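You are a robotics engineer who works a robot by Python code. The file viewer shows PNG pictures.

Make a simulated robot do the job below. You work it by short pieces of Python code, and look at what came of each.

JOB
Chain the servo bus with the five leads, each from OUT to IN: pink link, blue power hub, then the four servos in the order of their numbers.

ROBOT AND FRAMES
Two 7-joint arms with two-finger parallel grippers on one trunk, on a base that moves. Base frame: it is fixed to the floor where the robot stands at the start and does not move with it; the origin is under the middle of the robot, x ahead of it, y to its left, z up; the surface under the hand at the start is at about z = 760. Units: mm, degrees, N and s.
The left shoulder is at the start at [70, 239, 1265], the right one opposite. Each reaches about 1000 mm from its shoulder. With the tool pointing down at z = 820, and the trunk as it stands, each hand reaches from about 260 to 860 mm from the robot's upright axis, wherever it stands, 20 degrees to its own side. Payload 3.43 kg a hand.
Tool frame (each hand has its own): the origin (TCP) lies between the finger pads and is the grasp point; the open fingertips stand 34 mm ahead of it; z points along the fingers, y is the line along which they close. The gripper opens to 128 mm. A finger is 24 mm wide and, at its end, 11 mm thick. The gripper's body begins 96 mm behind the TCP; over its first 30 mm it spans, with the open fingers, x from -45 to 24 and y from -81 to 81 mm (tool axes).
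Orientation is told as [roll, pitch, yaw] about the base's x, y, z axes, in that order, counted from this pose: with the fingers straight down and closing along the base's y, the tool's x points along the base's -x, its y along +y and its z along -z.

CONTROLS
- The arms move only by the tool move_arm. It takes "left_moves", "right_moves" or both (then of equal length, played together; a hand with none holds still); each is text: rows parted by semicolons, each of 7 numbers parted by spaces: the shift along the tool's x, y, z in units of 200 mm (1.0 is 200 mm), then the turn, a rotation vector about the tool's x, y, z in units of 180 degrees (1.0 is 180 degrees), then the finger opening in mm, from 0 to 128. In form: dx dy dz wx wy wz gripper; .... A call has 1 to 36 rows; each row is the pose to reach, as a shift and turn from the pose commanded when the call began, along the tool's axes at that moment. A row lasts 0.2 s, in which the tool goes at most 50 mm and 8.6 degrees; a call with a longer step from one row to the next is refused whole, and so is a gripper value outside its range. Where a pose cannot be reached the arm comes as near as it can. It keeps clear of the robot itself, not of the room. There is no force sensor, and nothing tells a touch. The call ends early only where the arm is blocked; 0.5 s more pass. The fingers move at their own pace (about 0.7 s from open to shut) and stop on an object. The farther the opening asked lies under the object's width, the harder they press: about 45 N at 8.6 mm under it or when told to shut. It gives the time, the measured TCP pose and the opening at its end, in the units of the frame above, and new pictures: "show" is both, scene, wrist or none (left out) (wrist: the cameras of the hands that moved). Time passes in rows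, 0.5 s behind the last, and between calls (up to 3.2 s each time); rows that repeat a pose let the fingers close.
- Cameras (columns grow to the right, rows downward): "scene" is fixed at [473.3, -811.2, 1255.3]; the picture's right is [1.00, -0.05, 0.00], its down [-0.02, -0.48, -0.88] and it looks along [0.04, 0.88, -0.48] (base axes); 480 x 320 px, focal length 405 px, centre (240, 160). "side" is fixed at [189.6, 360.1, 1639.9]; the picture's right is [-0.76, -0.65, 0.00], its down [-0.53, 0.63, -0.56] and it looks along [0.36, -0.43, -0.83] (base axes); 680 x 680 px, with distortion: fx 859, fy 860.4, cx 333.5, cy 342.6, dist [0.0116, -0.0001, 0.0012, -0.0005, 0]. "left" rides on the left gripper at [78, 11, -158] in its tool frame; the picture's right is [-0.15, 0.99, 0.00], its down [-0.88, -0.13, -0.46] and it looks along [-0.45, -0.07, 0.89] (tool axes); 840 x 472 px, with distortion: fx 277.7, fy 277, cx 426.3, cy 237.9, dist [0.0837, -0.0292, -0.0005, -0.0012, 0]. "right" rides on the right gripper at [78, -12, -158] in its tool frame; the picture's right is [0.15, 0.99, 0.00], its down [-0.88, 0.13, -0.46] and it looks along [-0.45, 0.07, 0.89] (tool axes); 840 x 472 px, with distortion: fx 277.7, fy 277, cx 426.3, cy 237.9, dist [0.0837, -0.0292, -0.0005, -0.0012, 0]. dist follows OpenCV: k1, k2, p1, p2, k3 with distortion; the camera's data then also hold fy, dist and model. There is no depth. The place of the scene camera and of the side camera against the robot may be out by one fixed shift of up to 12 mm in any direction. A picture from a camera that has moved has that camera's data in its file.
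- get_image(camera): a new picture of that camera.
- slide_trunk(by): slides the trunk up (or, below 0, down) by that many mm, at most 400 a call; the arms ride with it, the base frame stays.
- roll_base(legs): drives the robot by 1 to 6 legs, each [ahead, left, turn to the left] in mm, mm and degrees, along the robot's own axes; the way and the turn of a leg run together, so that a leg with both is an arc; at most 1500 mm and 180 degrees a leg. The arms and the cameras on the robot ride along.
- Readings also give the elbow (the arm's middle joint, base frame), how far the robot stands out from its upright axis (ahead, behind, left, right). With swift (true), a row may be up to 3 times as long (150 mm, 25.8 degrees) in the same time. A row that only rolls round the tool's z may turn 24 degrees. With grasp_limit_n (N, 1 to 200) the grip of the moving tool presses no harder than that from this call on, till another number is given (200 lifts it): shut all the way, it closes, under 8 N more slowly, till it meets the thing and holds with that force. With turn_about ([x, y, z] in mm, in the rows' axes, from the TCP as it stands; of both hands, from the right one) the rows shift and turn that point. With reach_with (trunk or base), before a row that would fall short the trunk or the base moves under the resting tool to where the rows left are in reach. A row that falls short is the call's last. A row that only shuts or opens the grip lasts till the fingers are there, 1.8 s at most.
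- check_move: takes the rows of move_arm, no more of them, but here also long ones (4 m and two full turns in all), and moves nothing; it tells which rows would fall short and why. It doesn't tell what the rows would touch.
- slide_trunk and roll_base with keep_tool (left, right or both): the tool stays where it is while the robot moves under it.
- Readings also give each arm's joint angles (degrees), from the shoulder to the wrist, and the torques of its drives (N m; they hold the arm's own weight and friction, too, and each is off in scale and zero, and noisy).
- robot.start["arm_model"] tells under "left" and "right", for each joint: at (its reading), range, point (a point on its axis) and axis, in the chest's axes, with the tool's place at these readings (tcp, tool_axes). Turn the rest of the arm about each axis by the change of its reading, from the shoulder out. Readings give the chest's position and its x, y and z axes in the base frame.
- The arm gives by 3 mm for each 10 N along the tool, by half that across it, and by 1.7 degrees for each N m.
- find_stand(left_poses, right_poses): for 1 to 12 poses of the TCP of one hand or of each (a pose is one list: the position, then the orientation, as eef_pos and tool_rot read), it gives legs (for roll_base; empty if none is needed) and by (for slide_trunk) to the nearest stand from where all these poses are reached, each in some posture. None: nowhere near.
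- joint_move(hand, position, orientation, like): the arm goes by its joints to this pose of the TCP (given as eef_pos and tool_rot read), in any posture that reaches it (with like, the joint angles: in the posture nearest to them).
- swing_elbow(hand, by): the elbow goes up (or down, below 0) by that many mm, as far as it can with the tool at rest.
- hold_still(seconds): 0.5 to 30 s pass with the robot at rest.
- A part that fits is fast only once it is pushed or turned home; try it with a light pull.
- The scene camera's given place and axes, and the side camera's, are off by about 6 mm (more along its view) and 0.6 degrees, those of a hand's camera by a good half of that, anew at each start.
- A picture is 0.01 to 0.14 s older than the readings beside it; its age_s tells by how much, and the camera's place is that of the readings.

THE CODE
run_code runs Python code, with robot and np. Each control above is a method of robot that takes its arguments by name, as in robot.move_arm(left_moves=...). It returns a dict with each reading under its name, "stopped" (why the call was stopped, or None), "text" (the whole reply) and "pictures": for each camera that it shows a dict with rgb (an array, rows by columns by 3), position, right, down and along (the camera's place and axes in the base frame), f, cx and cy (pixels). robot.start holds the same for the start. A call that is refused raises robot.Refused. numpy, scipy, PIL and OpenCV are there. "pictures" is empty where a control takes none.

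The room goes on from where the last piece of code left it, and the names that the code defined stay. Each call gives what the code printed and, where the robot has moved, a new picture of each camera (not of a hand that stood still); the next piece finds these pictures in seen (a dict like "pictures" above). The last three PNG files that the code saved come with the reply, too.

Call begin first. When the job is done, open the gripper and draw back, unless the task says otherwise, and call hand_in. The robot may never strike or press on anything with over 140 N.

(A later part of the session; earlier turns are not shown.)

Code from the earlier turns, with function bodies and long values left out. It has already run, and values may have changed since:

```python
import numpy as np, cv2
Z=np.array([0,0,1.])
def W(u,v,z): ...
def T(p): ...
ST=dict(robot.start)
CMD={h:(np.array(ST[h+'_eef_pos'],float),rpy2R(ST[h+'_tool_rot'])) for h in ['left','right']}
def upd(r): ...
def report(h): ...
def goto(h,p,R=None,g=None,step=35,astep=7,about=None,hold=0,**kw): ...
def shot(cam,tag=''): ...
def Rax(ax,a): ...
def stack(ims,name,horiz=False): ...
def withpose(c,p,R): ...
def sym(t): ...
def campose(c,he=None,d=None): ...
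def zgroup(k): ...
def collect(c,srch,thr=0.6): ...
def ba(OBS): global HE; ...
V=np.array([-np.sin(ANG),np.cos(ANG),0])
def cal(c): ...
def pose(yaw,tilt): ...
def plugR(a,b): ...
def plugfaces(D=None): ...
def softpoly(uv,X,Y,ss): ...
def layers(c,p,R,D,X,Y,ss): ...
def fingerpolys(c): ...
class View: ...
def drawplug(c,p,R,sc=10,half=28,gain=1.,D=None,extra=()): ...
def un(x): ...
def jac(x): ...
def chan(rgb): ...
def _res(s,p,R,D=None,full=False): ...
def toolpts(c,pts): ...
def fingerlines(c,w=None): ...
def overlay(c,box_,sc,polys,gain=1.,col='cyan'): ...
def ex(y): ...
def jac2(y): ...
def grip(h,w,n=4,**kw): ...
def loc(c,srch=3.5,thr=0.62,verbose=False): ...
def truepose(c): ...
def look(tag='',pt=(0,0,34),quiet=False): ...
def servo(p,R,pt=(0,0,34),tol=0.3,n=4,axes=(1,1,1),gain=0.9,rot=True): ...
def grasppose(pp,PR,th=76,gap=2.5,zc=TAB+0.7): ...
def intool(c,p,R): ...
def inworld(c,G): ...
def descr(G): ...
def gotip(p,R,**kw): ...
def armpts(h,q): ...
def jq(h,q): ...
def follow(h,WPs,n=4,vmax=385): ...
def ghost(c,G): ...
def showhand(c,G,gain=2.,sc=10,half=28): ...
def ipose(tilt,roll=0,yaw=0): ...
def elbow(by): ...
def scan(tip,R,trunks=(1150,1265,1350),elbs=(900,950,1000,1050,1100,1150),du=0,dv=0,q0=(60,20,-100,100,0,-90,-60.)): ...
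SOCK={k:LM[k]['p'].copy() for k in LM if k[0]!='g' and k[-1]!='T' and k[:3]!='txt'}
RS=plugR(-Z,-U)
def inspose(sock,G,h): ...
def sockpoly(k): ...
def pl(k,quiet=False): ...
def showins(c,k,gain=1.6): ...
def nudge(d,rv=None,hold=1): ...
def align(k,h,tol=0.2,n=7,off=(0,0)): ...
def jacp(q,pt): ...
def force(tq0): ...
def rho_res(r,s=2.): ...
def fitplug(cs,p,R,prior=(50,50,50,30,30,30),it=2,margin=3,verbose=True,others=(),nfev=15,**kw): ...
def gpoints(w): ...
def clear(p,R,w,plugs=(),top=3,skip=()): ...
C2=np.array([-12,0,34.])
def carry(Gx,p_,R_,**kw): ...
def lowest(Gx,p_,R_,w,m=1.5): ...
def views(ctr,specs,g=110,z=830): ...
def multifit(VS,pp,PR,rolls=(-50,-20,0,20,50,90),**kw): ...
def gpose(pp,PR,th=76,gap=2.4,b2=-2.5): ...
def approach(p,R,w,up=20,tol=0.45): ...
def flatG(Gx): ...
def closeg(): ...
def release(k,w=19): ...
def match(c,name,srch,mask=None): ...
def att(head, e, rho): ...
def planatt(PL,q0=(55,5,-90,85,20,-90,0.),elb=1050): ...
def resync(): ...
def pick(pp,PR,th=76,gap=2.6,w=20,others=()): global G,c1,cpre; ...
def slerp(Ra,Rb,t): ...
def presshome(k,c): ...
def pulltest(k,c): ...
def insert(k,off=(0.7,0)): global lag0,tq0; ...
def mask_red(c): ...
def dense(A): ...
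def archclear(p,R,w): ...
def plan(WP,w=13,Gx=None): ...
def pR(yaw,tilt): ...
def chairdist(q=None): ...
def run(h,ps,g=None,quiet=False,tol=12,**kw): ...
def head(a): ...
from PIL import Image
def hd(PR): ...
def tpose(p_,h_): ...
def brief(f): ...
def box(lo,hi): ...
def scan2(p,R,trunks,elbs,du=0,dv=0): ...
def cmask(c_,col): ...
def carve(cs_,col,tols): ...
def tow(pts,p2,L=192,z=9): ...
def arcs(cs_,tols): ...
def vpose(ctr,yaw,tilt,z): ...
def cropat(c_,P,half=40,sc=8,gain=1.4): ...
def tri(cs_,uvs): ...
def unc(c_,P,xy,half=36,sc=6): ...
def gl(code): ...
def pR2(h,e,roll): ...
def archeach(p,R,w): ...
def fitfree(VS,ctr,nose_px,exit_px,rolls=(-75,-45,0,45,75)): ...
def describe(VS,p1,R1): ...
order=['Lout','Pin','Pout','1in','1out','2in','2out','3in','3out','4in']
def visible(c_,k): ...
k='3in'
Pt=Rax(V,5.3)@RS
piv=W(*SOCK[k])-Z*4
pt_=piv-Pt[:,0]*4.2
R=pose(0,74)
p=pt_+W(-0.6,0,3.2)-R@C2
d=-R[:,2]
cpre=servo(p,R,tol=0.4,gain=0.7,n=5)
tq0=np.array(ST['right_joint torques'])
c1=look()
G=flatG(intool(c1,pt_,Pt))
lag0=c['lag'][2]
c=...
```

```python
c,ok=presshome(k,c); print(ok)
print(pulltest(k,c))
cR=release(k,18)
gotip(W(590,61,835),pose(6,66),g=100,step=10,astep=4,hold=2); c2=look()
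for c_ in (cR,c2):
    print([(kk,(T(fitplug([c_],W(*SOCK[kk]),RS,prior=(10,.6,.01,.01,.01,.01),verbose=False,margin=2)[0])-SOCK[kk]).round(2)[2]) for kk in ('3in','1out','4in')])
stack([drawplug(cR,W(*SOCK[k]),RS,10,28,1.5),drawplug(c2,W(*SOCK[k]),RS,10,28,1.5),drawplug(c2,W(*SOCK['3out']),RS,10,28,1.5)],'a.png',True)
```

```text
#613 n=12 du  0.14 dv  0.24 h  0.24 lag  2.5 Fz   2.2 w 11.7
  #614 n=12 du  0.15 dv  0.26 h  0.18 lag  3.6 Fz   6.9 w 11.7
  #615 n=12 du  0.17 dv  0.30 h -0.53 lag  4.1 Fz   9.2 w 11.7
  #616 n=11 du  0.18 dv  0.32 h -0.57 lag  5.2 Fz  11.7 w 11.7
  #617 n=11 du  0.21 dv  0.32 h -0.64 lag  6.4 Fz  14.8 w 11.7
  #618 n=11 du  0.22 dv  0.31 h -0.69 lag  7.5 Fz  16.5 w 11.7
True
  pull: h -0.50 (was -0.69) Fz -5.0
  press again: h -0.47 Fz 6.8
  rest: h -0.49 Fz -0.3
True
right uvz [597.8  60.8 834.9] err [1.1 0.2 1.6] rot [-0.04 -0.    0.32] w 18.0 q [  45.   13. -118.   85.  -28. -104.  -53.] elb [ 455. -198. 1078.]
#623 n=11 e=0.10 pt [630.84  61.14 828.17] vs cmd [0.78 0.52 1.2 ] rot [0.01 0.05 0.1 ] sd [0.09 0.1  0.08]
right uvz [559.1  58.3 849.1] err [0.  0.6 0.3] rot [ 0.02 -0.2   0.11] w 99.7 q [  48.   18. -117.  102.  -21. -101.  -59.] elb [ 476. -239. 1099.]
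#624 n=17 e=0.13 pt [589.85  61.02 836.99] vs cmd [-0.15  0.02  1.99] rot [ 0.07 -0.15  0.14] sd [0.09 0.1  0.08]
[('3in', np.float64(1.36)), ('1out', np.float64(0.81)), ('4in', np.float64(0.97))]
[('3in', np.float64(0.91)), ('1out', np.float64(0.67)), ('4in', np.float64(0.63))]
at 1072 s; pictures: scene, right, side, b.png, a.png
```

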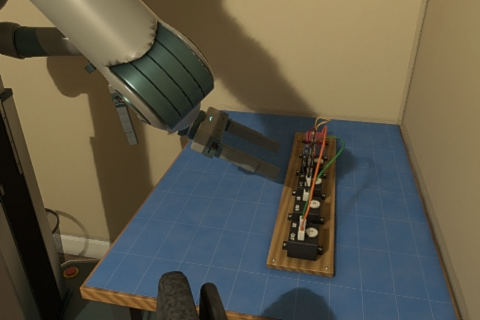

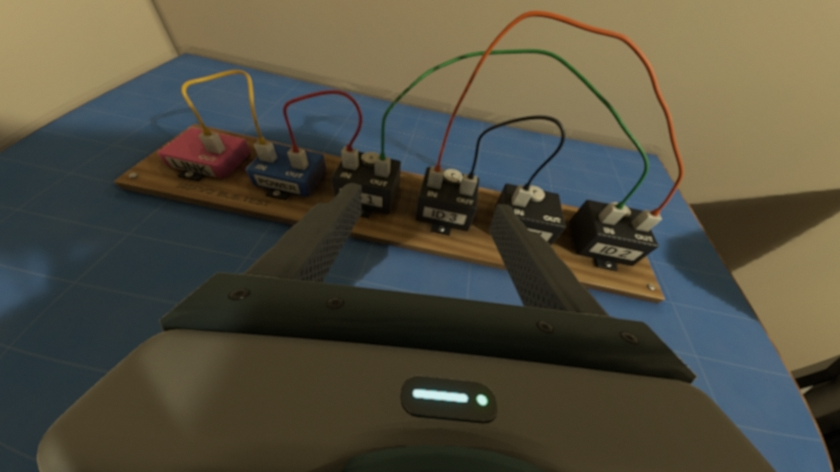

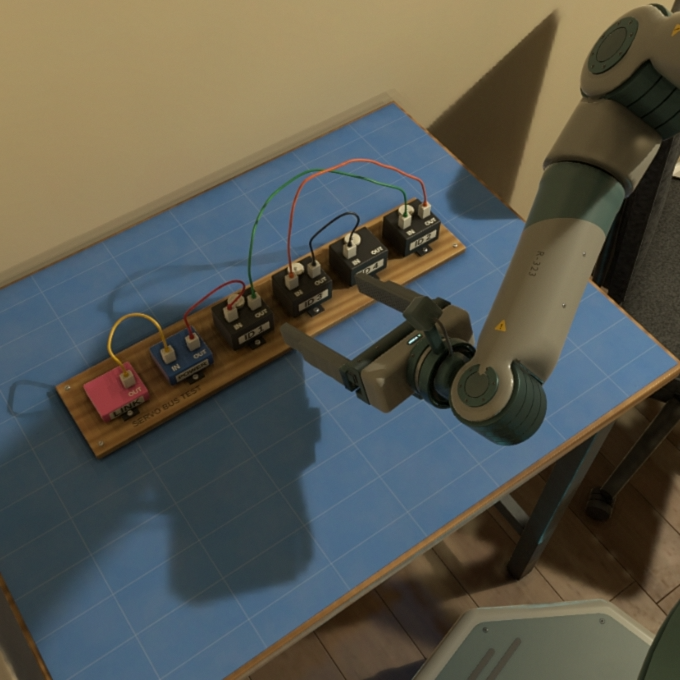

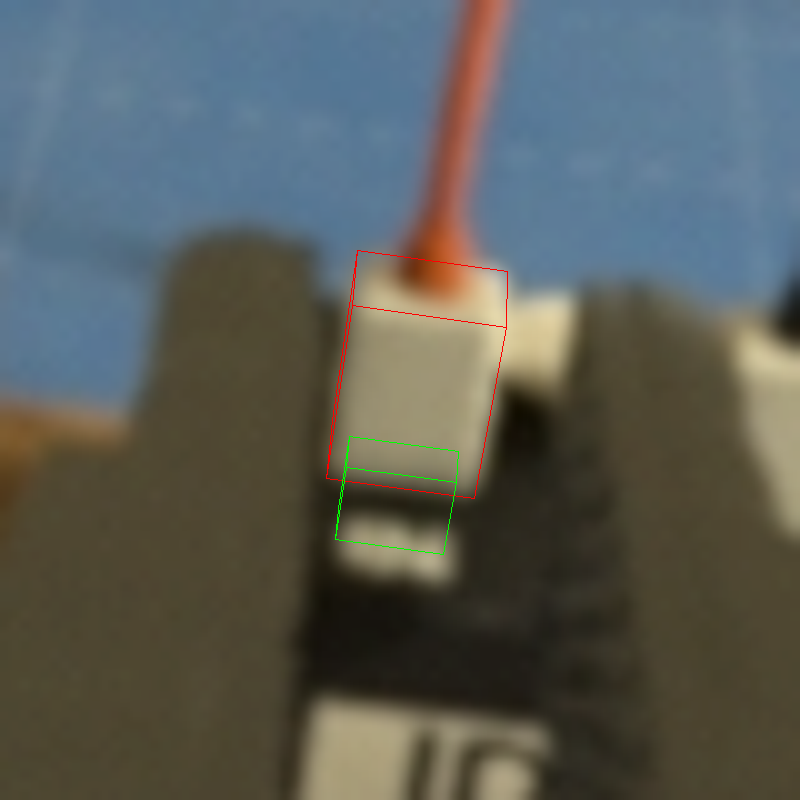

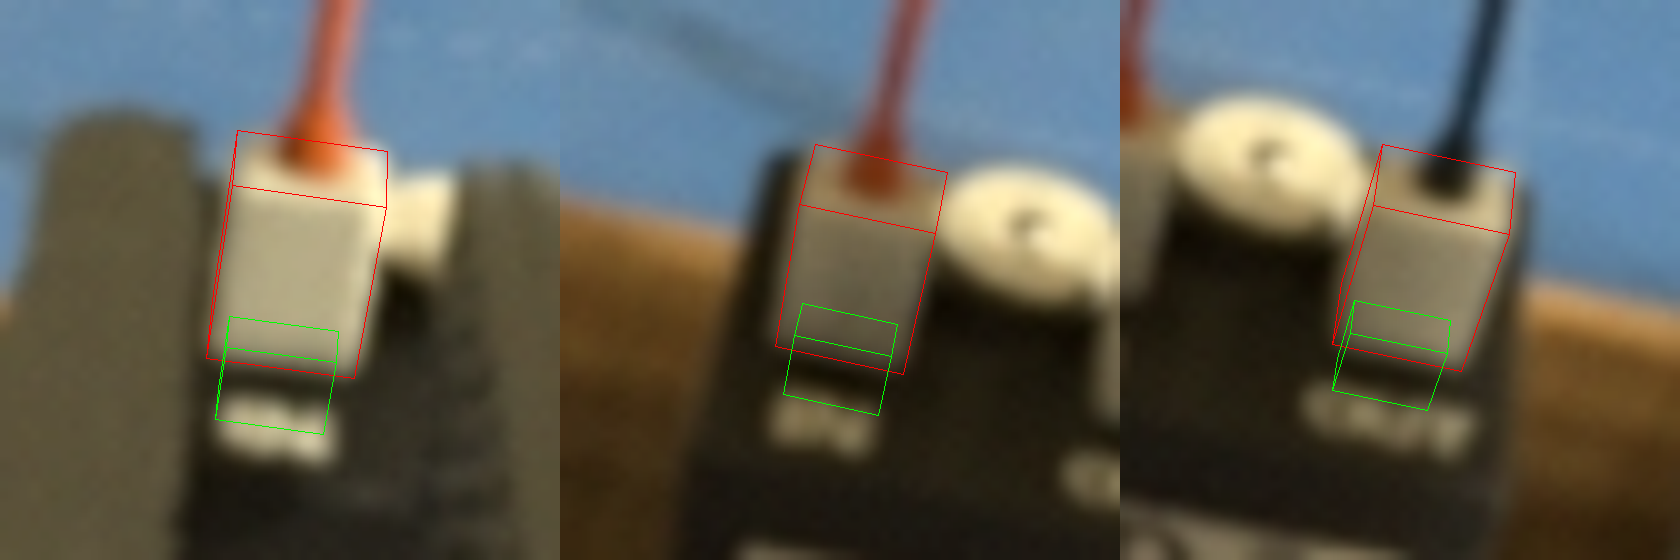

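```python
def repress(k,th=76):
    global G,tq0,lag0
    R=pose(0,th); p=W(*SOCK[k])+W(-0.8,0,3.2)-R@C2; d=-R[:,2]
    print(k,clear(p,R,18.5,top=3,skip=(k,)))
    goto('right',p+d*52+Z*3,R,g=18.5,step=12,astep=4,hold=1,quiet=True)
    if chairdist()<65 and ST['right_joint angles'][5]>-104: elbow(25)
    resync()
    goto('right',p+d*26,R,step=8,hold=1,quiet=True)
    servo(p+d*26,R,tol=0.5,gain=0.7,n=3)
    goto('right',CMD['right'][0]-d*24,step=5,hold=1,quiet=True)
    servo(p,R,tol=0.5,gain=0.7,n=4); print('chair',chairdist())
    tq0=np.array(ST['right_joint torques'])
    run('right',[CMD['right']]*8,[15.3,13,8,0,0,0,0,0],grasp_limit_n=15,quiet=True); run('right',[CMD['right']]*4,[0]*4,grasp_limit_n=200,quiet=True)
    c1=look(quiet=True); G=flatG(intool(c1,W(*SOCK[k]),RS)); c=pl(k); lag0=c['lag'][2]
    c,ok=presshome(k,c); ok2=pulltest(k,c); print('=>',k,ok,ok2)
    c=release(k,18); goto('right',CMD['right'][0]+d*22,step=8,quiet=True)
    return drawplug(c,W(*SOCK[k]),RS,10,28,1.5)
ims=[repress('3out'),repress('1out')]; stack(ims,'a.png',True)
```

```text
3out [(3.2, '3'), (5.3, '3in'), (6.4, '3horn')]
  servo #626 n=10 err [-0.43 -0.23  0.4 ] rot [ 0.04  0.04 -0.  ]
  servo #627 n=10 err [ 0.51 -0.81  0.11] rot [0.05 0.06 0.01]
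  servo #628 n=9 err [ 0.74  0.02 -0.02] rot [ 0.04 -0.08 -0.01]
  servo #629 n=10 err [-0.   -0.04 -0.02] rot [ 0.06 -0.04  0.01]
chair 94
 #631 n=10 nose du,dv -0.01  0.11  shoulder h  0.01 rot [-0.07 -0.02 -0.03] lag [ 1.18  0.68 -0.47] tq [21.41, 1.22, 5.64, 4.63, -0.65, -0.09, 0.28] 11.9
  #632 n=9 du -0.01 dv  0.11 h  0.02 lag  1.2 Fz   1.8 w 11.9
  #633 n=9 du -0.03 dv  0.13 h  0.02 lag  2.4 Fz   4.2 w 11.9
  #634 n=10 du -0.03 dv  0.10 h  0.02 lag  3.6 Fz   7.2 w 11.9
  #635 n=9 du -0.02 dv  0.08 h -0.05 lag  4.7 Fz  10.1 w 11.9
  #636 n=10 du  0.07 dv  0.07 h -0.15 lag  5.8 Fz  13.5 w 11.9
  #637 n=10 du  0.12 dv  0.10 h -0.25 lag  6.9 Fz  16.6 w 11.9
  pull: h -0.05 (was -0.25) Fz -4.2
  press again: h -0.04 Fz 10.1
  rest: h -0.10 Fz 4.1
=> 3out True True
right uvz [597.3  28.6 837.9] err [ 0.2 -0.1 -0.2] rot [-0.12 -0.   -0.27] w 17.6 q [  43.   18. -114.   91.  -30. -102.  -56.] elb [ 456. -241. 1079.]
#643 n=10 e=0.07 pt [631.3   29.01 829.54] vs cmd [ 1.16  0.34 -0.35] rot [-0.08  0.01 -0.22] sd [0.09 0.1  0.09]
1out [(3.2, '1'), (5.2, '1in'), (6.4, '1horn')]
  servo #645 n=12 err [-0.31 -1.6   0.12] rot [ 0.12  0.11 -0.2 ]
  servo #646 n=13 err [-0.67  0.4   0.14] rot [ 0.13  0.05 -0.23]
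  servo #647 n=12 err [-0.61  0.36  0.03] rot [ 0.12  0.08 -0.25]
  servo #648 n=12 err [-0.31 -0.1  -0.04] rot [ 0.12  0.09 -0.24]
  servo #649 n=12 err [ 2.6  -0.12 -1.65] rot [ 0.12  0.14 -0.22]
  servo #650 n=11 err [ 1.22 -0.37 -0.85] rot [ 0.13  0.04 -0.22]
  servo #651 n=10 err [ 0.12 -0.13  0.28] rot [ 0.11  0.07 -0.25]
chair 161
 #653 n=10 nose du,dv  0.03  0.05  shoulder h -0.01 rot [ 0.04 -0.04  0.21] lag [0.52 0.97 0.47] tq [22.23, -3.44, 5.83, 5.46, -0.67, 0.12, 0.41] 11.5
  #654 n=11 du  0.03 dv  0.04 h  0.01 lag  1.2 Fz   1.6 w 11.5
  #655 n=11 du  0.08 dv  0.04 h -0.01 lag  2.4 Fz   7.0 w 11.5
  #656 n=11 du  0.08 dv  0.07 h -0.03 lag  3.6 Fz   9.4 w 11.5
  #657 n=13 du  0.12 dv  0.10 h -0.07 lag  4.7 Fz  10.7 w 11.5
  #658 n=12 du  0.16 dv  0.11 h -0.20 lag  5.8 Fz  15.3 w 11.5
  pull: h 0.01 (was -0.20) Fz -7.6
  press again: h -0.09 Fz 9.4
  rest: h -0.07 Fz 2.7
=> 1out True True
right uvz [600.1 113.8 835.9] err [ 2.2  0.5 -0.6] rot [-0.05 -0.3   0.32] w 18.0 q [  43.    9. -111.   81.  -27. -100.  -59.] elb [ 442. -169. 1069.]
#664 n=13 e=0.11 pt [632.22 113.65 827.61] vs cmd [ 1.4   0.35 -0.64] rot [ 0.01 -0.11  0.22] sd [0.07 0.08 0.07]
at 1111 s; pictures: scene, right, side, b.png, a.png
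```

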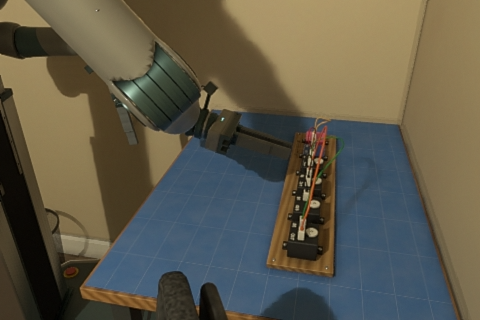

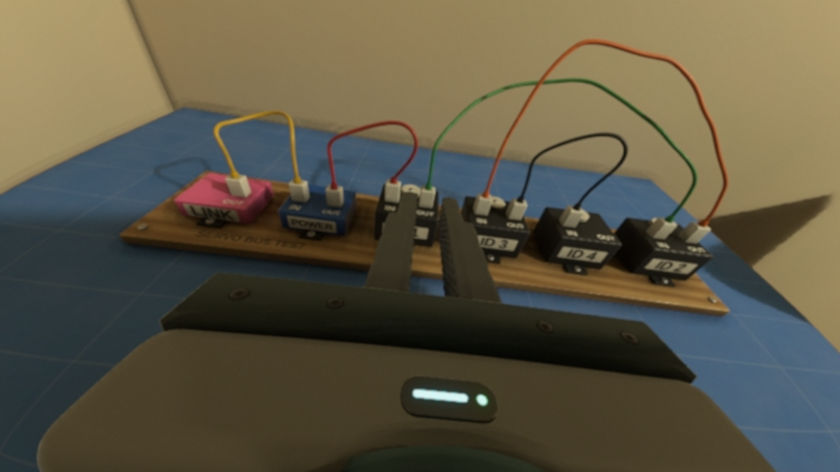

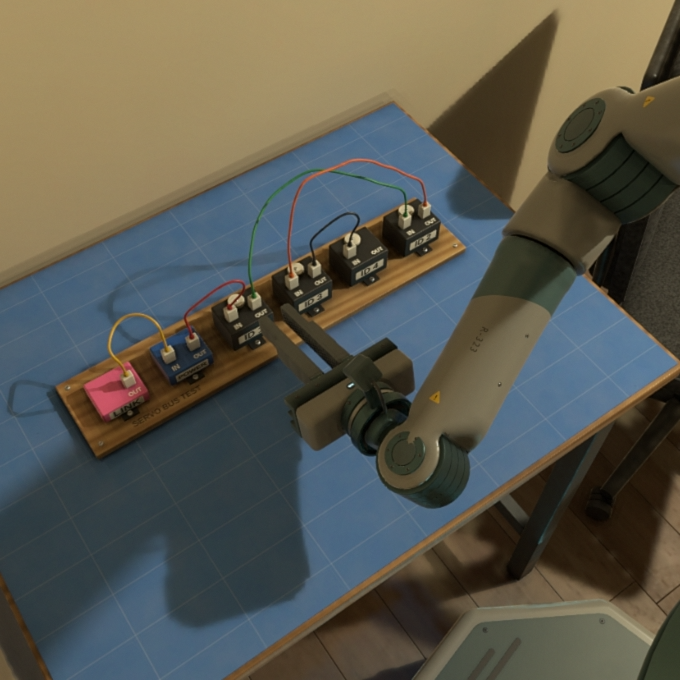

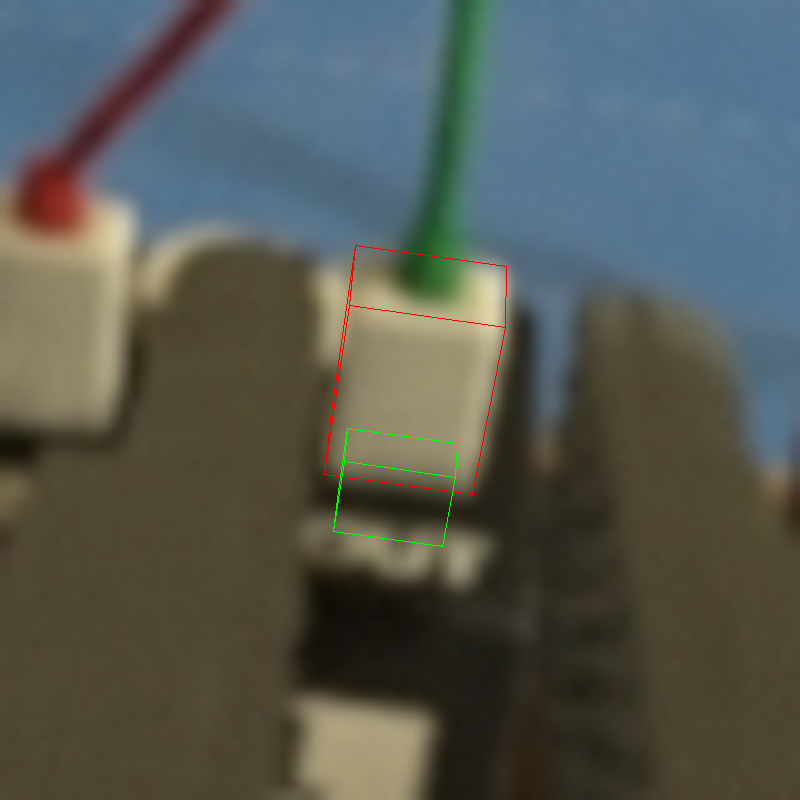

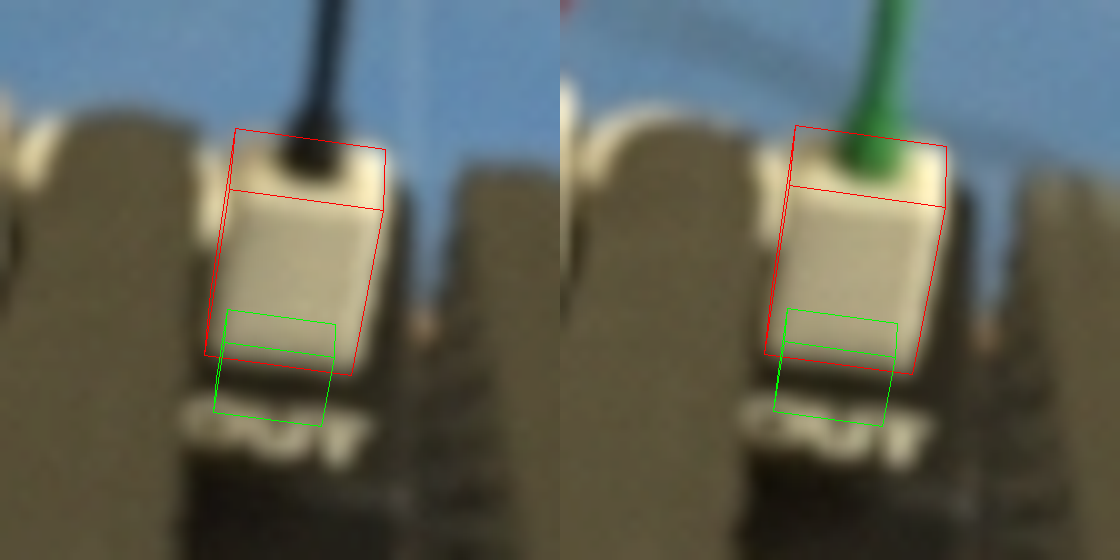

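```python
ims=[repress('Pout'),repress('Lout')]; stack(ims,'a.png',True)
```

```text
Pout [(3.1, 'P'), (5.3, 'Pin'), (20.2, '1')]
  servo #666 n=12 err [-0.02  0.95  0.44] rot [ 0.    0.22 -0.17]
  servo #667 n=10 err [0.24 0.38 0.42] rot [ 0.02  0.2  -0.2 ]
  servo #668 n=8 err [ 2.25 -0.68 -0.49] rot [-0.3  -0.25 -0.21]
  servo #669 n=11 err [ 0.95  0.37 -0.32] rot [0.05 0.15 0.25]
  servo #670 n=11 err [ 0.49 -0.52 -0.25] rot [0.09 0.21 0.29]
  servo #671 n=9 err [ 0.32  0.85 -0.23] rot [0.09 0.24 0.28]
  servo #672 n=10 err [-0.27 -0.08 -0.24] rot [0.09 0.26 0.28]
chair 252
 #674 n=11 nose du,dv -0.01  0.25  shoulder h  0.01 rot [-0.34 -0.03 -0.37] lag [-0.56 -0.32  0.31] tq [21.88, -8.05, 5.97, 4.75, -0.7, 0.16, 0.4] 11.7
  #675 n=10 du  0.01 dv  0.20 h  0.01 lag  1.2 Fz   2.8 w 11.7
  #676 n=10 du  0.02 dv  0.22 h  0.00 lag  2.4 Fz   6.7 w 11.7
  #677 n=9 du  0.01 dv  0.24 h -0.02 lag  3.6 Fz  10.0 w 11.7
  #678 n=11 du  0.07 dv  0.25 h -0.09 lag  4.7 Fz  11.7 w 11.7
  #679 n=9 du  0.09 dv  0.28 h -0.14 lag  5.8 Fz  14.3 w 11.7
  #680 n=9 du  0.08 dv  0.27 h -0.20 lag  7.0 Fz  16.1 w 11.7
  pull: h -0.10 (was -0.20) Fz -3.5
  press again: h -0.09 Fz 9.0
  rest: h -0.07 Fz 0.5
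=> Pout True True
right uvz [598.5 199.3 823.1] err [-0.5 -0.9 -0. ] rot [-0.09  0.24 -0.03] w 18.2 q [  41.   -4. -109.   64.  -25.  -95.  -60.] elb [ 407.  -84. 1064.]
#686 n=14 e=0.13 pt [632.1  199.53 815.06] vs cmd [ 0.08 -0.42  0.03] rot [-0.05  0.32 -0.12] sd [0.06 0.07 0.06]
Lout [(3.2, 'L'), (16.3, 'Ltab'), (20.2, 'P')]
right hand would fall short: row 7, 8 (row 7: the arm would meet the robot's body; short by 13.0 mm and 0.0 degrees; the last pose is in reach with the trunk moved by -50.0 mm; with reach_with the robot looks for a place from which the rows are in reach)
Traceback (most recent call last):
  File "code171", line 2, in <module>
    ims=[repress('Pout'),repress('Lout')]; stack(ims,'a.png',True)
                         ~~~~~~~^^^^^^^^
  File "code170", line 6, in repress
    goto('right',p+d*52+Z*3,R,g=18.5,step=12,astep=4,hold=1,quiet=True)
    ~~~~^^^^^^^^^^^^^^^^^^^^^^^^^^^^^^^^^^^^^^^^^^^^^^^^^^^^^^^^^^^^^^^
  File "code80", line 9, in run
    r=_run2(h,ps,g,quiet,tol,**kw)
  File "code75", line 8, in run
    if 'every row is in reach' not in t: print(t); raise RuntimeError('would fall short; nothing moved')
                                                   ^^^^^^^^^^^^^^^^^^^^^^^^^^^^^^^^^^^^^^^^^^^^^^^^^^^^^
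RuntimeError: would fall short; nothing moved
at 1133 s; pictures: scene, right, side, b.png
```

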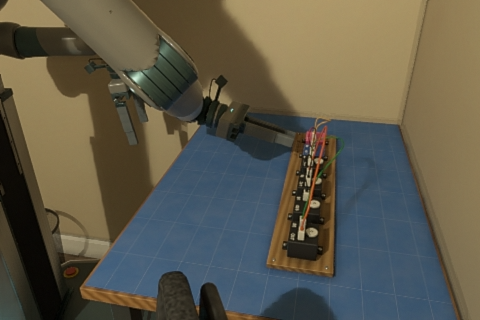

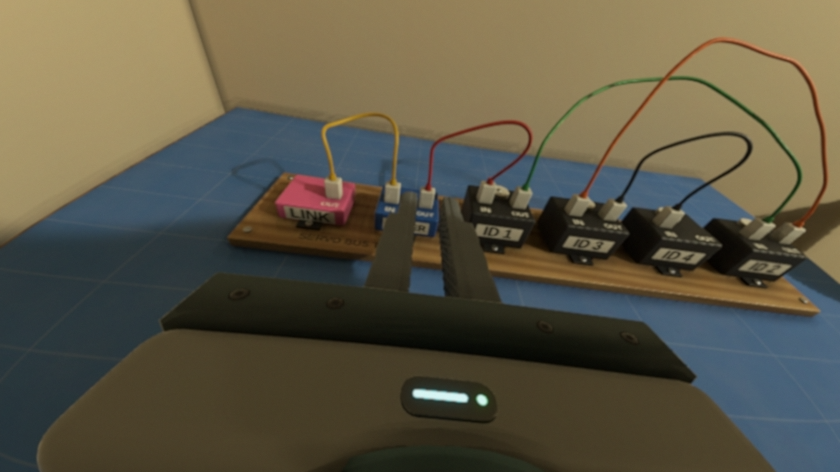

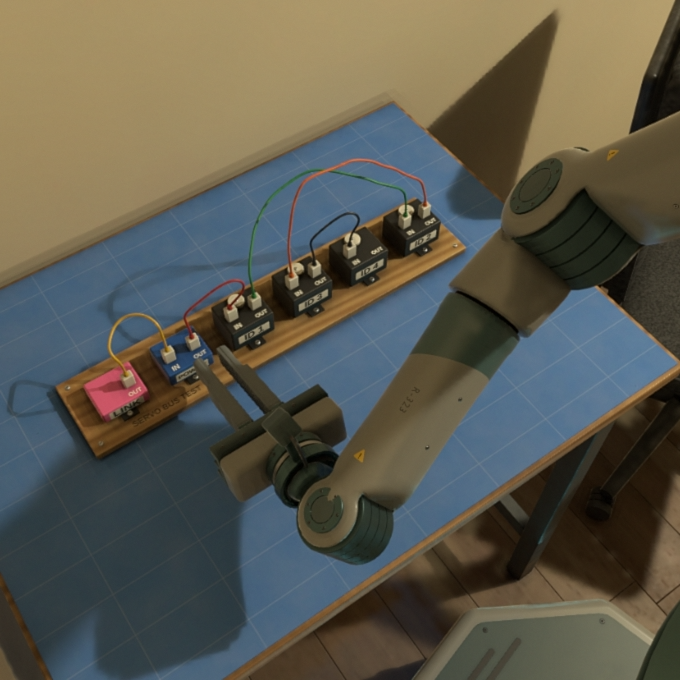

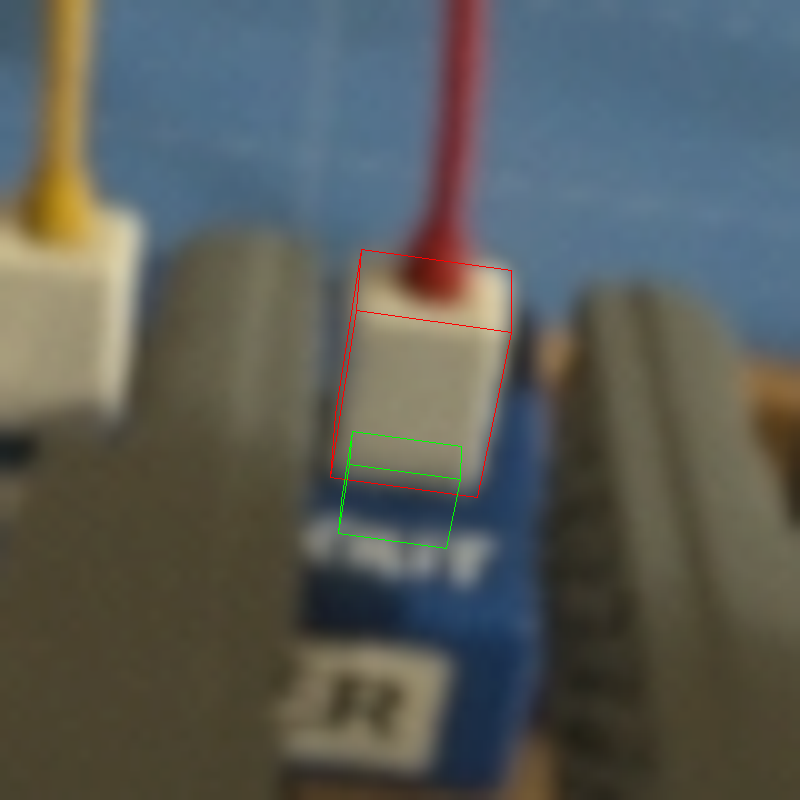

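```python
repress('Lout',60).save('a.png')
```

```text
Lout [(3.2, 'L'), (16.3, 'Ltab'), (20.2, 'P')]
  servo #688 n=16 err [-0.15  0.91 -0.37] rot [-0.07 -0.11  0.21]
  servo #689 n=17 err [-0.14  0.19 -0.26] rot [-0.08 -0.11  0.19]
  servo #690 n=17 err [ 1.23 -0.35 -1.19] rot [-0.05 -0.1   0.26]
  servo #691 n=17 err [ 0.8   0.04 -0.04] rot [-0.1  -0.15  0.2 ]
  servo #692 n=17 err [0.74 0.22 0.  ] rot [-0.08 -0.13  0.2 ]
  servo #693 n=17 err [-0.15  0.19  0.28] rot [-0.08 -0.15  0.2 ]
chair 315
 #695 n=16 nose du,dv -0.01 -0.10  shoulder h  0.02 rot [-0.03 -0.01 -0.1 ] lag [ 0.49 -0.67  0.69] tq [22.58, -8.07, 5.29, 4.49, -0.36, 0.02, 0.41] 11.8
  #696 n=17 du  0.04 dv -0.11 h -0.02 lag  1.2 Fz   4.7 w 11.8
  #697 n=17 du  0.09 dv -0.09 h -0.07 lag  2.3 Fz   6.4 w 11.8
  #698 n=17 du  0.05 dv -0.08 h -0.13 lag  3.5 Fz  10.5 w 11.8
  #699 n=17 du  0.07 dv -0.06 h -0.17 lag  4.6 Fz  11.9 w 11.8
  #700 n=16 du  0.09 dv -0.11 h -0.26 lag  5.7 Fz  14.8 w 11.8
  #701 n=16 du  0.11 dv -0.06 h -0.26 lag  6.9 Fz  16.7 w 11.8
  pull: h -0.05 (was -0.26) Fz -5.5
  press again: h -0.15 Fz 10.5
  rest: h -0.11 Fz 0.2
=> Lout True True
right uvz [608.1 284.8 835.7] err [0.2 0.2 1.5] rot [-0.05  0.1  -0.07] w 17.4 q [  45.  -11. -100.   59.  -10.  -85.  -69.] elb [ 411.  -23. 1092.]
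#706 n=19 e=0.10 pt [637.85 284.35 817.94] vs cmd [ 0.52 -0.26  0.79] rot [ 0.01  0.1  -0.11] sd [0.07 0.08 0.09]
at 1155 s; pictures: scene, right, side, b.png, a.png
```

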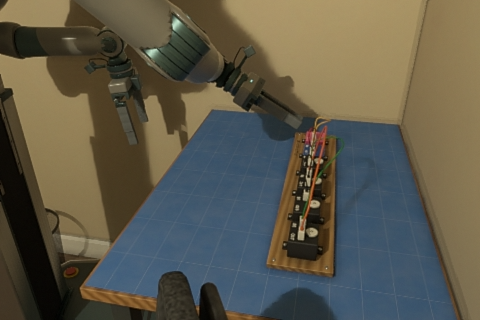

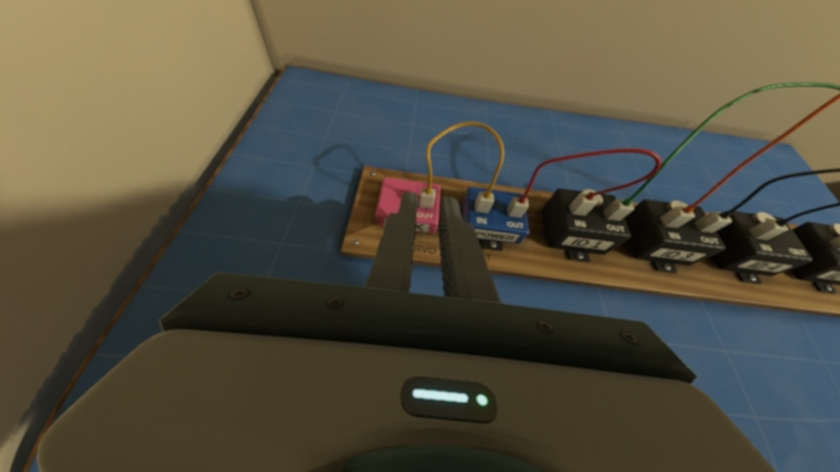

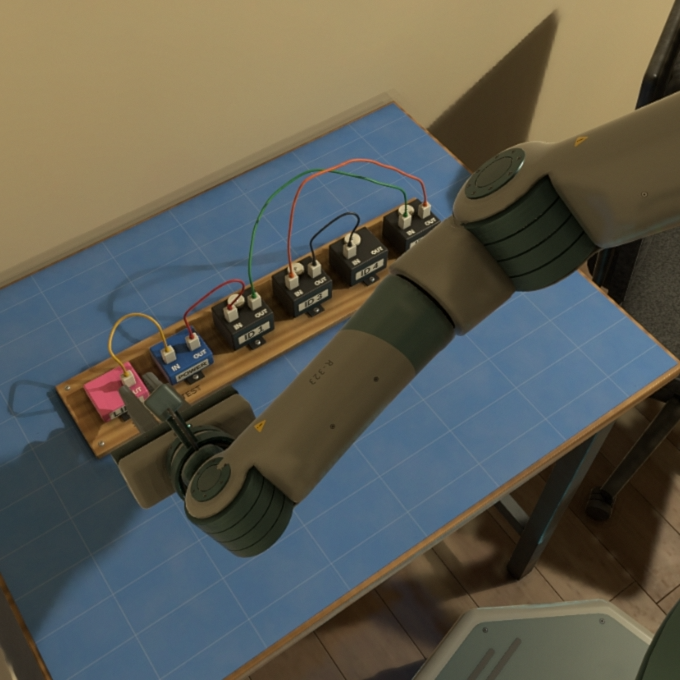

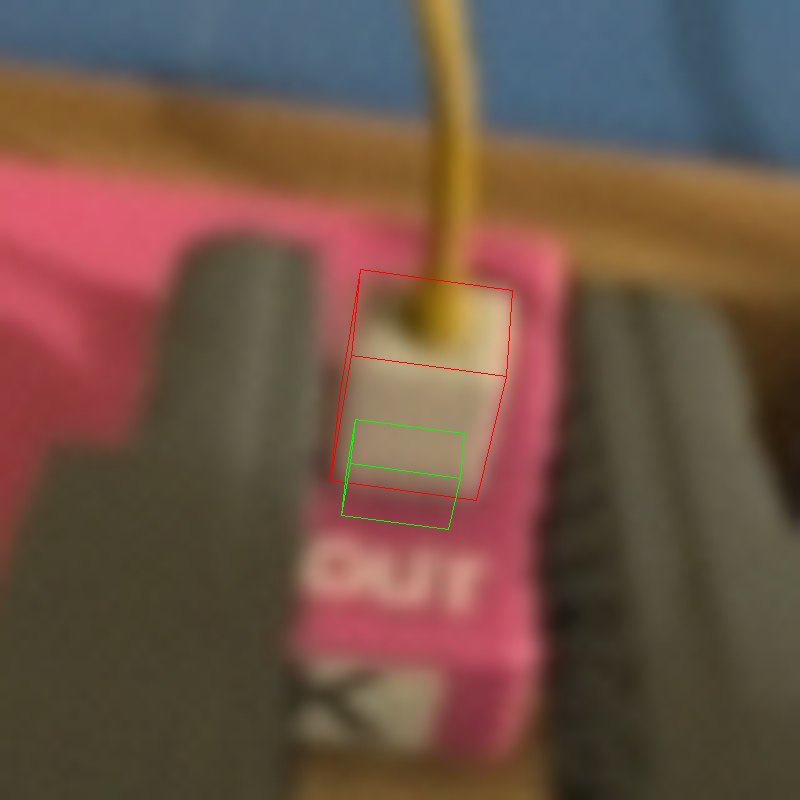

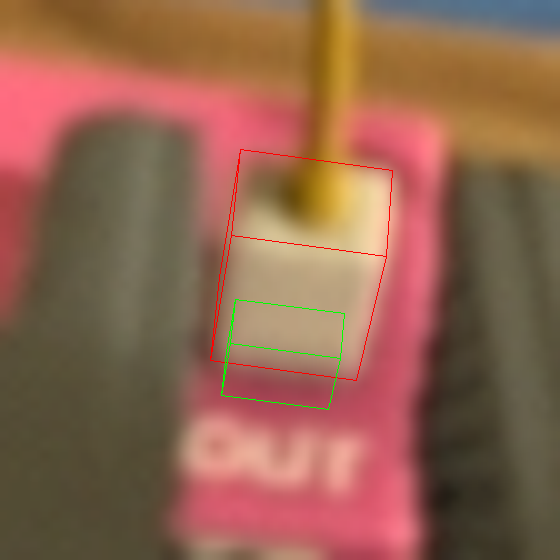

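```python
Rv=pose(0,62)
gotip(W(590,200,855),Rv,step=15,astep=4,quiet=True)
gotip(W(590,50,855),Rv,step=15,hold=1); print(chairdist())
if ST['right_elbow'][2]<1160: elbow(1170-ST['right_elbow'][2]); resync()
gotip(W(595,-50,852),Rv,step=15,hold=1); print(chairdist())
if ST['right_elbow'][2]<1180: elbow(1190-ST['right_elbow'][2]); resync()
print(chairdist())
ims=[repress('2in',62)]
if chairdist()<90: elbow(25); resync()
ims.append(repress('2out',62)); stack(ims,'a.png',True)
```

```text
right uvz [560.7  49.5 869.7] err [ 0.7 -0.5 -1.3] rot [ 0.05  0.2  -0.2 ] w 17.4 q [  44.   20. -107.  106.  -18. -104.  -66.] elb [ 465. -250. 1089.]
85
chest axes: [[1.0, -0.0028, -0.0015], [0.0028, 1.0, 0.0], [0.0015, 0.0, 1.0]]
right uvz [560.8  49.3 869.9] err [ 0.8 -0.7 -1.1] rot [ 0.05  0.1  -0.2 ] w 17.4 q [  62.   11. -132.  106.    2. -107.  -40.] elb [ 530. -167. 1170.]
right uvz [564.4 -51.4 869. ] err [-0.6 -1.4  1. ] rot [ 0.05  0.1  -0.3 ] w 17.4 q [  51.   30. -120.  114.  -18. -103.  -55.] elb [ 485. -322. 1135.]
   chair gap 63
63
chest axes: [[1.0, -0.0029, -0.0017], [0.0029, 1.0, -0.0002], [0.0017, 0.0002, 1.0]]
right uvz [564.5 -49.8 870.1] err [-0.5  0.2  2.1] rot [ 0.09 -0.   -0.11] w 17.4 q [  64.   20. -139.  114.   -4. -107.  -36.] elb [ 538. -245. 1188.]
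147
2in [(3.2, '2'), (4.9, '2horn'), (5.2, '2out')]
  servo #710 n=16 err [-0.01 -0.68 -1.34] rot [-0.14 -0.03  0.14]
  servo #711 n=13 err [1.14 0.1  0.73] rot [-0.12 -0.06  0.12]
  servo #712 n=14 err [ 0.36 -0.02  0.86] rot [-0.15 -0.08  0.05]
  servo #713 n=12 err [-0.49 -0.57  0.06] rot [-0.16 -0.05  0.06]
  servo #714 n=17 err [ 1.01 -1.07 -0.25] rot [-0.16 -0.06  0.06]
  servo #715 n=16 err [ 0.69  0.24 -0.49] rot [-0.14 -0.06  0.07]
  servo #716 n=16 err [ 0.07 -0.22 -0.23] rot [-0.15 -0.06  0.07]
chair 79
 #718 n=16 nose du,dv -0.01 -0.20  shoulder h -0.04 rot [ 0.    0.   -0.25] lag [-0.92  0.8   0.27] tq [20.66, 2.61, 6.11, 4.57, -0.59, 0.34, 0.56] 11.9
  #719 n=16 du  0.04 dv -0.22 h -0.04 lag  1.2 Fz   3.1 w 11.9
  #720 n=15 du  0.05 dv -0.21 h -0.11 lag  2.3 Fz   9.1 w 11.9
  #721 n=16 du  0.09 dv -0.19 h -0.19 lag  3.4 Fz   9.3 w 11.9
  #722 n=16 du  0.18 dv -0.15 h -0.23 lag  4.6 Fz  13.1 w 11.9
  #723 n=15 du  0.15 dv -0.11 h -0.33 lag  5.7 Fz  14.7 w 11.9
  #724 n=15 du  0.15 dv -0.14 h -0.31 lag  6.9 Fz  17.5 w 11.9
  pull: h -0.14 (was -0.31) Fz -4.6
  press again: h -0.21 Fz 9.9
  rest: h -0.20 Fz 1.7
=> 2in True True
right uvz [ 606.2 -108.5  850.4] err [-0.6  1.3 -0.7] rot [ 0.05  0.1  -0.4 ] w 17.9 q [  54.   37. -123.  110.  -19.  -94.  -51.] elb [ 487. -364. 1163.]
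#730 n=13 e=0.11 pt [ 636.24 -109.52  835.06] vs cmd [-0.61  0.22 -0.08] rot [ 0.05  0.17 -0.39] sd [0.11 0.08 0.15]
chest axes: [[1.0, -0.0028, -0.0014], [0.0028, 1.0, 0.0005], [0.0014, -0.0005, 1.0]]
right uvz [ 586.4 -108.9  860.5] err [-1.   0.8 -0.9] rot [ 0.05 -0.   -0.2 ] w 17.9 q [  59.   33. -132.  113.  -15.  -99.  -44.] elb [ 513. -341. 1181.]
2out [(3.2, '2'), (4.9, '2horn'), (5.2, '2in')]
  servo #733 n=11 err [-0.71 -1.38 -2.13] rot [-0.05  0.22 -0.04]
  servo #734 n=12 err [-0.75 -0.79 -0.29] rot [-0.04  0.26 -0.  ]
  servo #735 n=11 err [ 0.2  -0.1  -0.14] rot [-0.04  0.25 -0.01]
  servo #736 n=12 err [ 1.71  1.   -0.87] rot [-0.04  0.23 -0.03]
  servo #737 n=13 err [ 1.17  0.13 -0.79] rot [-0.02  0.24 -0.02]
  servo #738 n=12 err [ 0.26 -0.65  0.34] rot [-0.05  0.27 -0.03]
  servo #739 n=13 err [ 0.29 -0.23  0.34] rot [-0.02  0.2  -0.04]
chair 74
 #741 n=11 nose du,dv -0.01 -0.02  shoulder h -0.07 rot [ 0.1  -0.    0.07] lag [0.95 1.15 1.83] tq [19.72, 7.99, 5.95, 4.83, -0.29, -0.07, 0.45] 11.8
  #742 n=13 du  0.03 dv -0.02 h -0.06 lag  1.2 Fz   1.7 w 11.8
  #743 n=12 du  0.00 dv -0.03 h -0.05 lag  2.4 Fz   3.6 w 11.8
  #744 n=13 du  0.11 dv  0.01 h -0.11 lag  3.6 Fz   6.7 w 11.8
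  #745 n=12 du  0.10 dv -0.01 h -0.22 lag  4.7 Fz  10.0 w 11.8
  #746 n=12 du  0.16 dv  0.04 h -0.29 lag  5.8 Fz  14.1 w 11.8
  #747 n=12 du  0.14 dv -0.00 h -0.33 lag  6.9 Fz  18.2 w 11.8
  pull: h -0.19 (was -0.33) Fz -4.7
  press again: h -0.14 Fz 10.0
  rest: h -0.21 Fz 0.0
=> 2out True True
right uvz [ 606.2 -140.9  848. ] err [ 0.4  1.  -0.9] rot [-0.09  0.1  -0.06] w 18.1 q [  51.   42. -121.  110.  -23.  -90.  -52.] elb [ 473. -396. 1166.]
#752 n=11 e=0.06 pt [ 636.24 -140.93  833.2 ] vs cmd [0.45 0.97 0.23] rot [-0.09  0.04 -0.17] sd [0.12 0.1  0.17]
at 1207 s; pictures: scene, right, side, b.png, a.png
```

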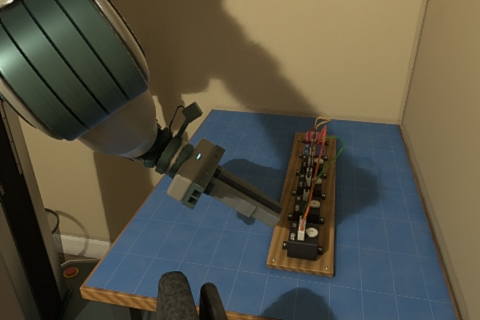

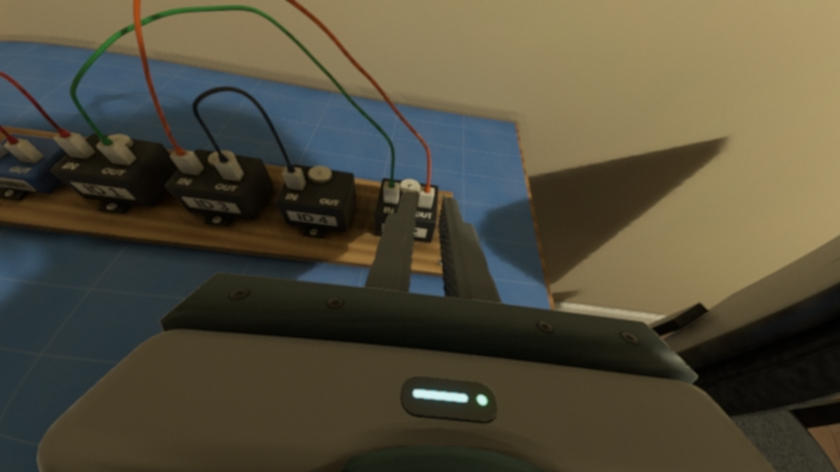

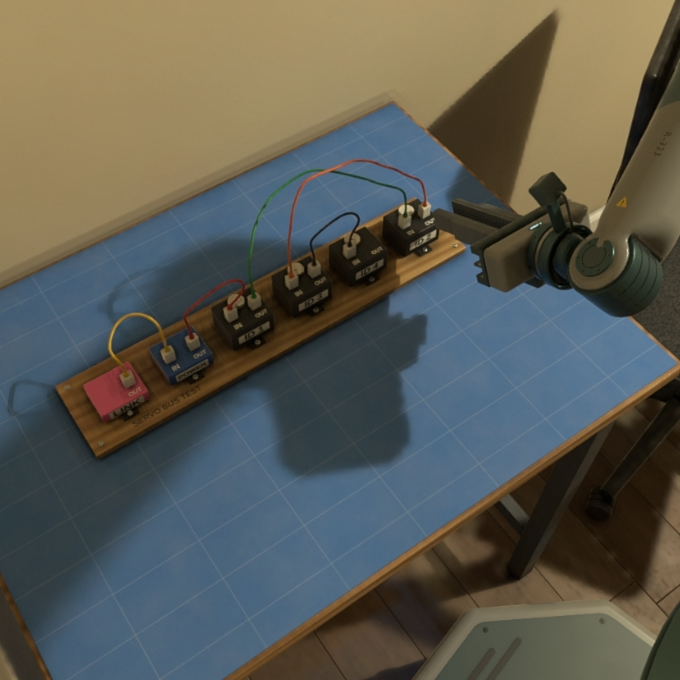

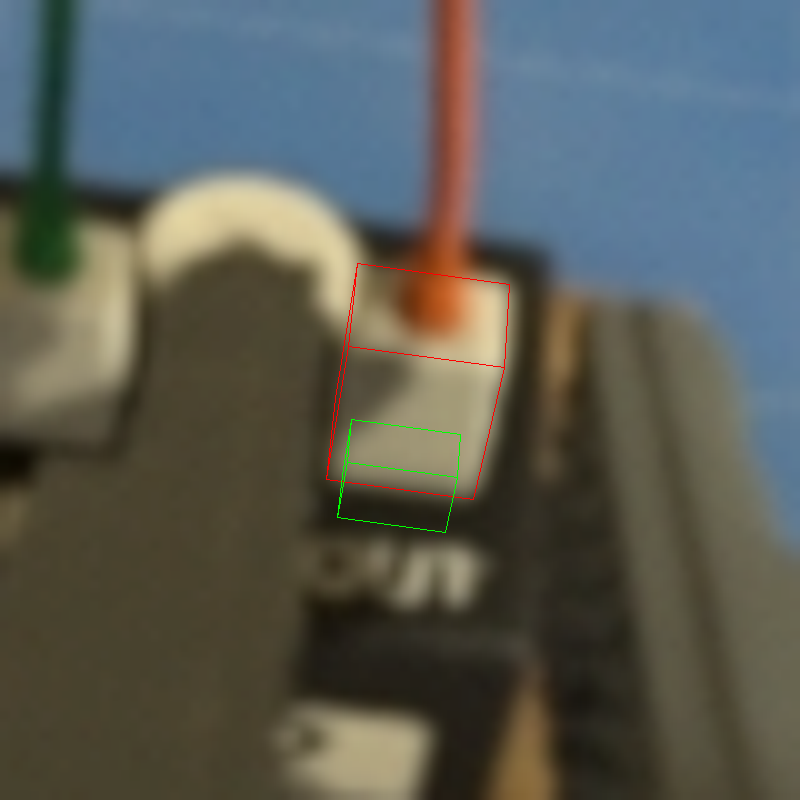

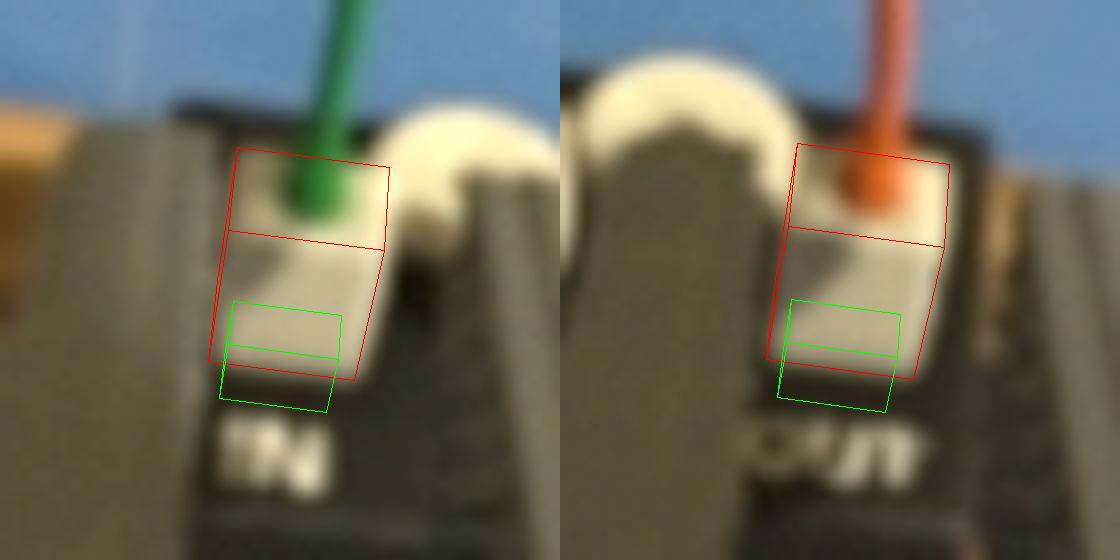

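```python
gotip(W(560,-110,875),pose(5,45),g=60,step=15,astep=5,hold=1,quiet=True); print(chairdist())
gotip(W(540,50,870),pose(6,48),g=128,step=15,astep=5,hold=2); print(chairdist())
upd(robot.hold_still(seconds=8)); cF=look()
print([(kk,float((T(fitplug([cF],W(*SOCK[kk]),RS,prior=(10,.6,.01,.01,.01,.01),verbose=False,margin=2)[0])-SOCK[kk]).round(1)[2])) for kk in order])
Image.fromarray(cF['rgb']).crop((110,0,750,240)).resize((1920,720),Image.BICUBIC).save('a.png')
stack([drawplug(cF,W(*SOCK[kk]),RS,6,16,1.4) for kk in order],'b.png',True)
gotip(W(450,0,920),pose(6,25),step=15,astep=5,hold=2); print(chairdist(),ST['left_gripper_width'])
s=shot('side'); Image.fromarray(s['rgb']).crop((40,130,490,470)).resize((1350,1020),Image.BICUBIC).save('c.png')
```

```text
111
right uvz [516.   47.3 892.6] err [ 1.1 -0.  -0.2] rot [-0.17 -0.32 -0.11] w 127.9 q [  54.   22. -114.  119.   -0. -103.  -62.] elb [ 505. -250. 1138.]
104
#753 n=25 e=0.15 pt [540.97  50.32 869.98] vs cmd [ 0.97  0.32 -0.02] rot [-0.23 -0.16 -0.15] sd [0.1  0.1  0.11]
[('Lout', 0.7), ('Pin', 0.2), ('Pout', -0.1), ('1in', 0.8), ('1out', -0.1), ('2in', -0.1), ('2out', -0.1), ('3in', -0.0), ('3out', -0.3), ('4in', -0.5)]
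right uvz [434.   -2.2 950.8] err [-1.7 -0.7 -0. ] rot [-0.03 -0.61  0.27] w 127.9 q [  55.   29. -103.  138.   25. -106.  -64.] elb [ 513. -298. 1160.]
91 128.2
at 1222 s; pictures: scene, right, side, a.png, b.png, c.png
```

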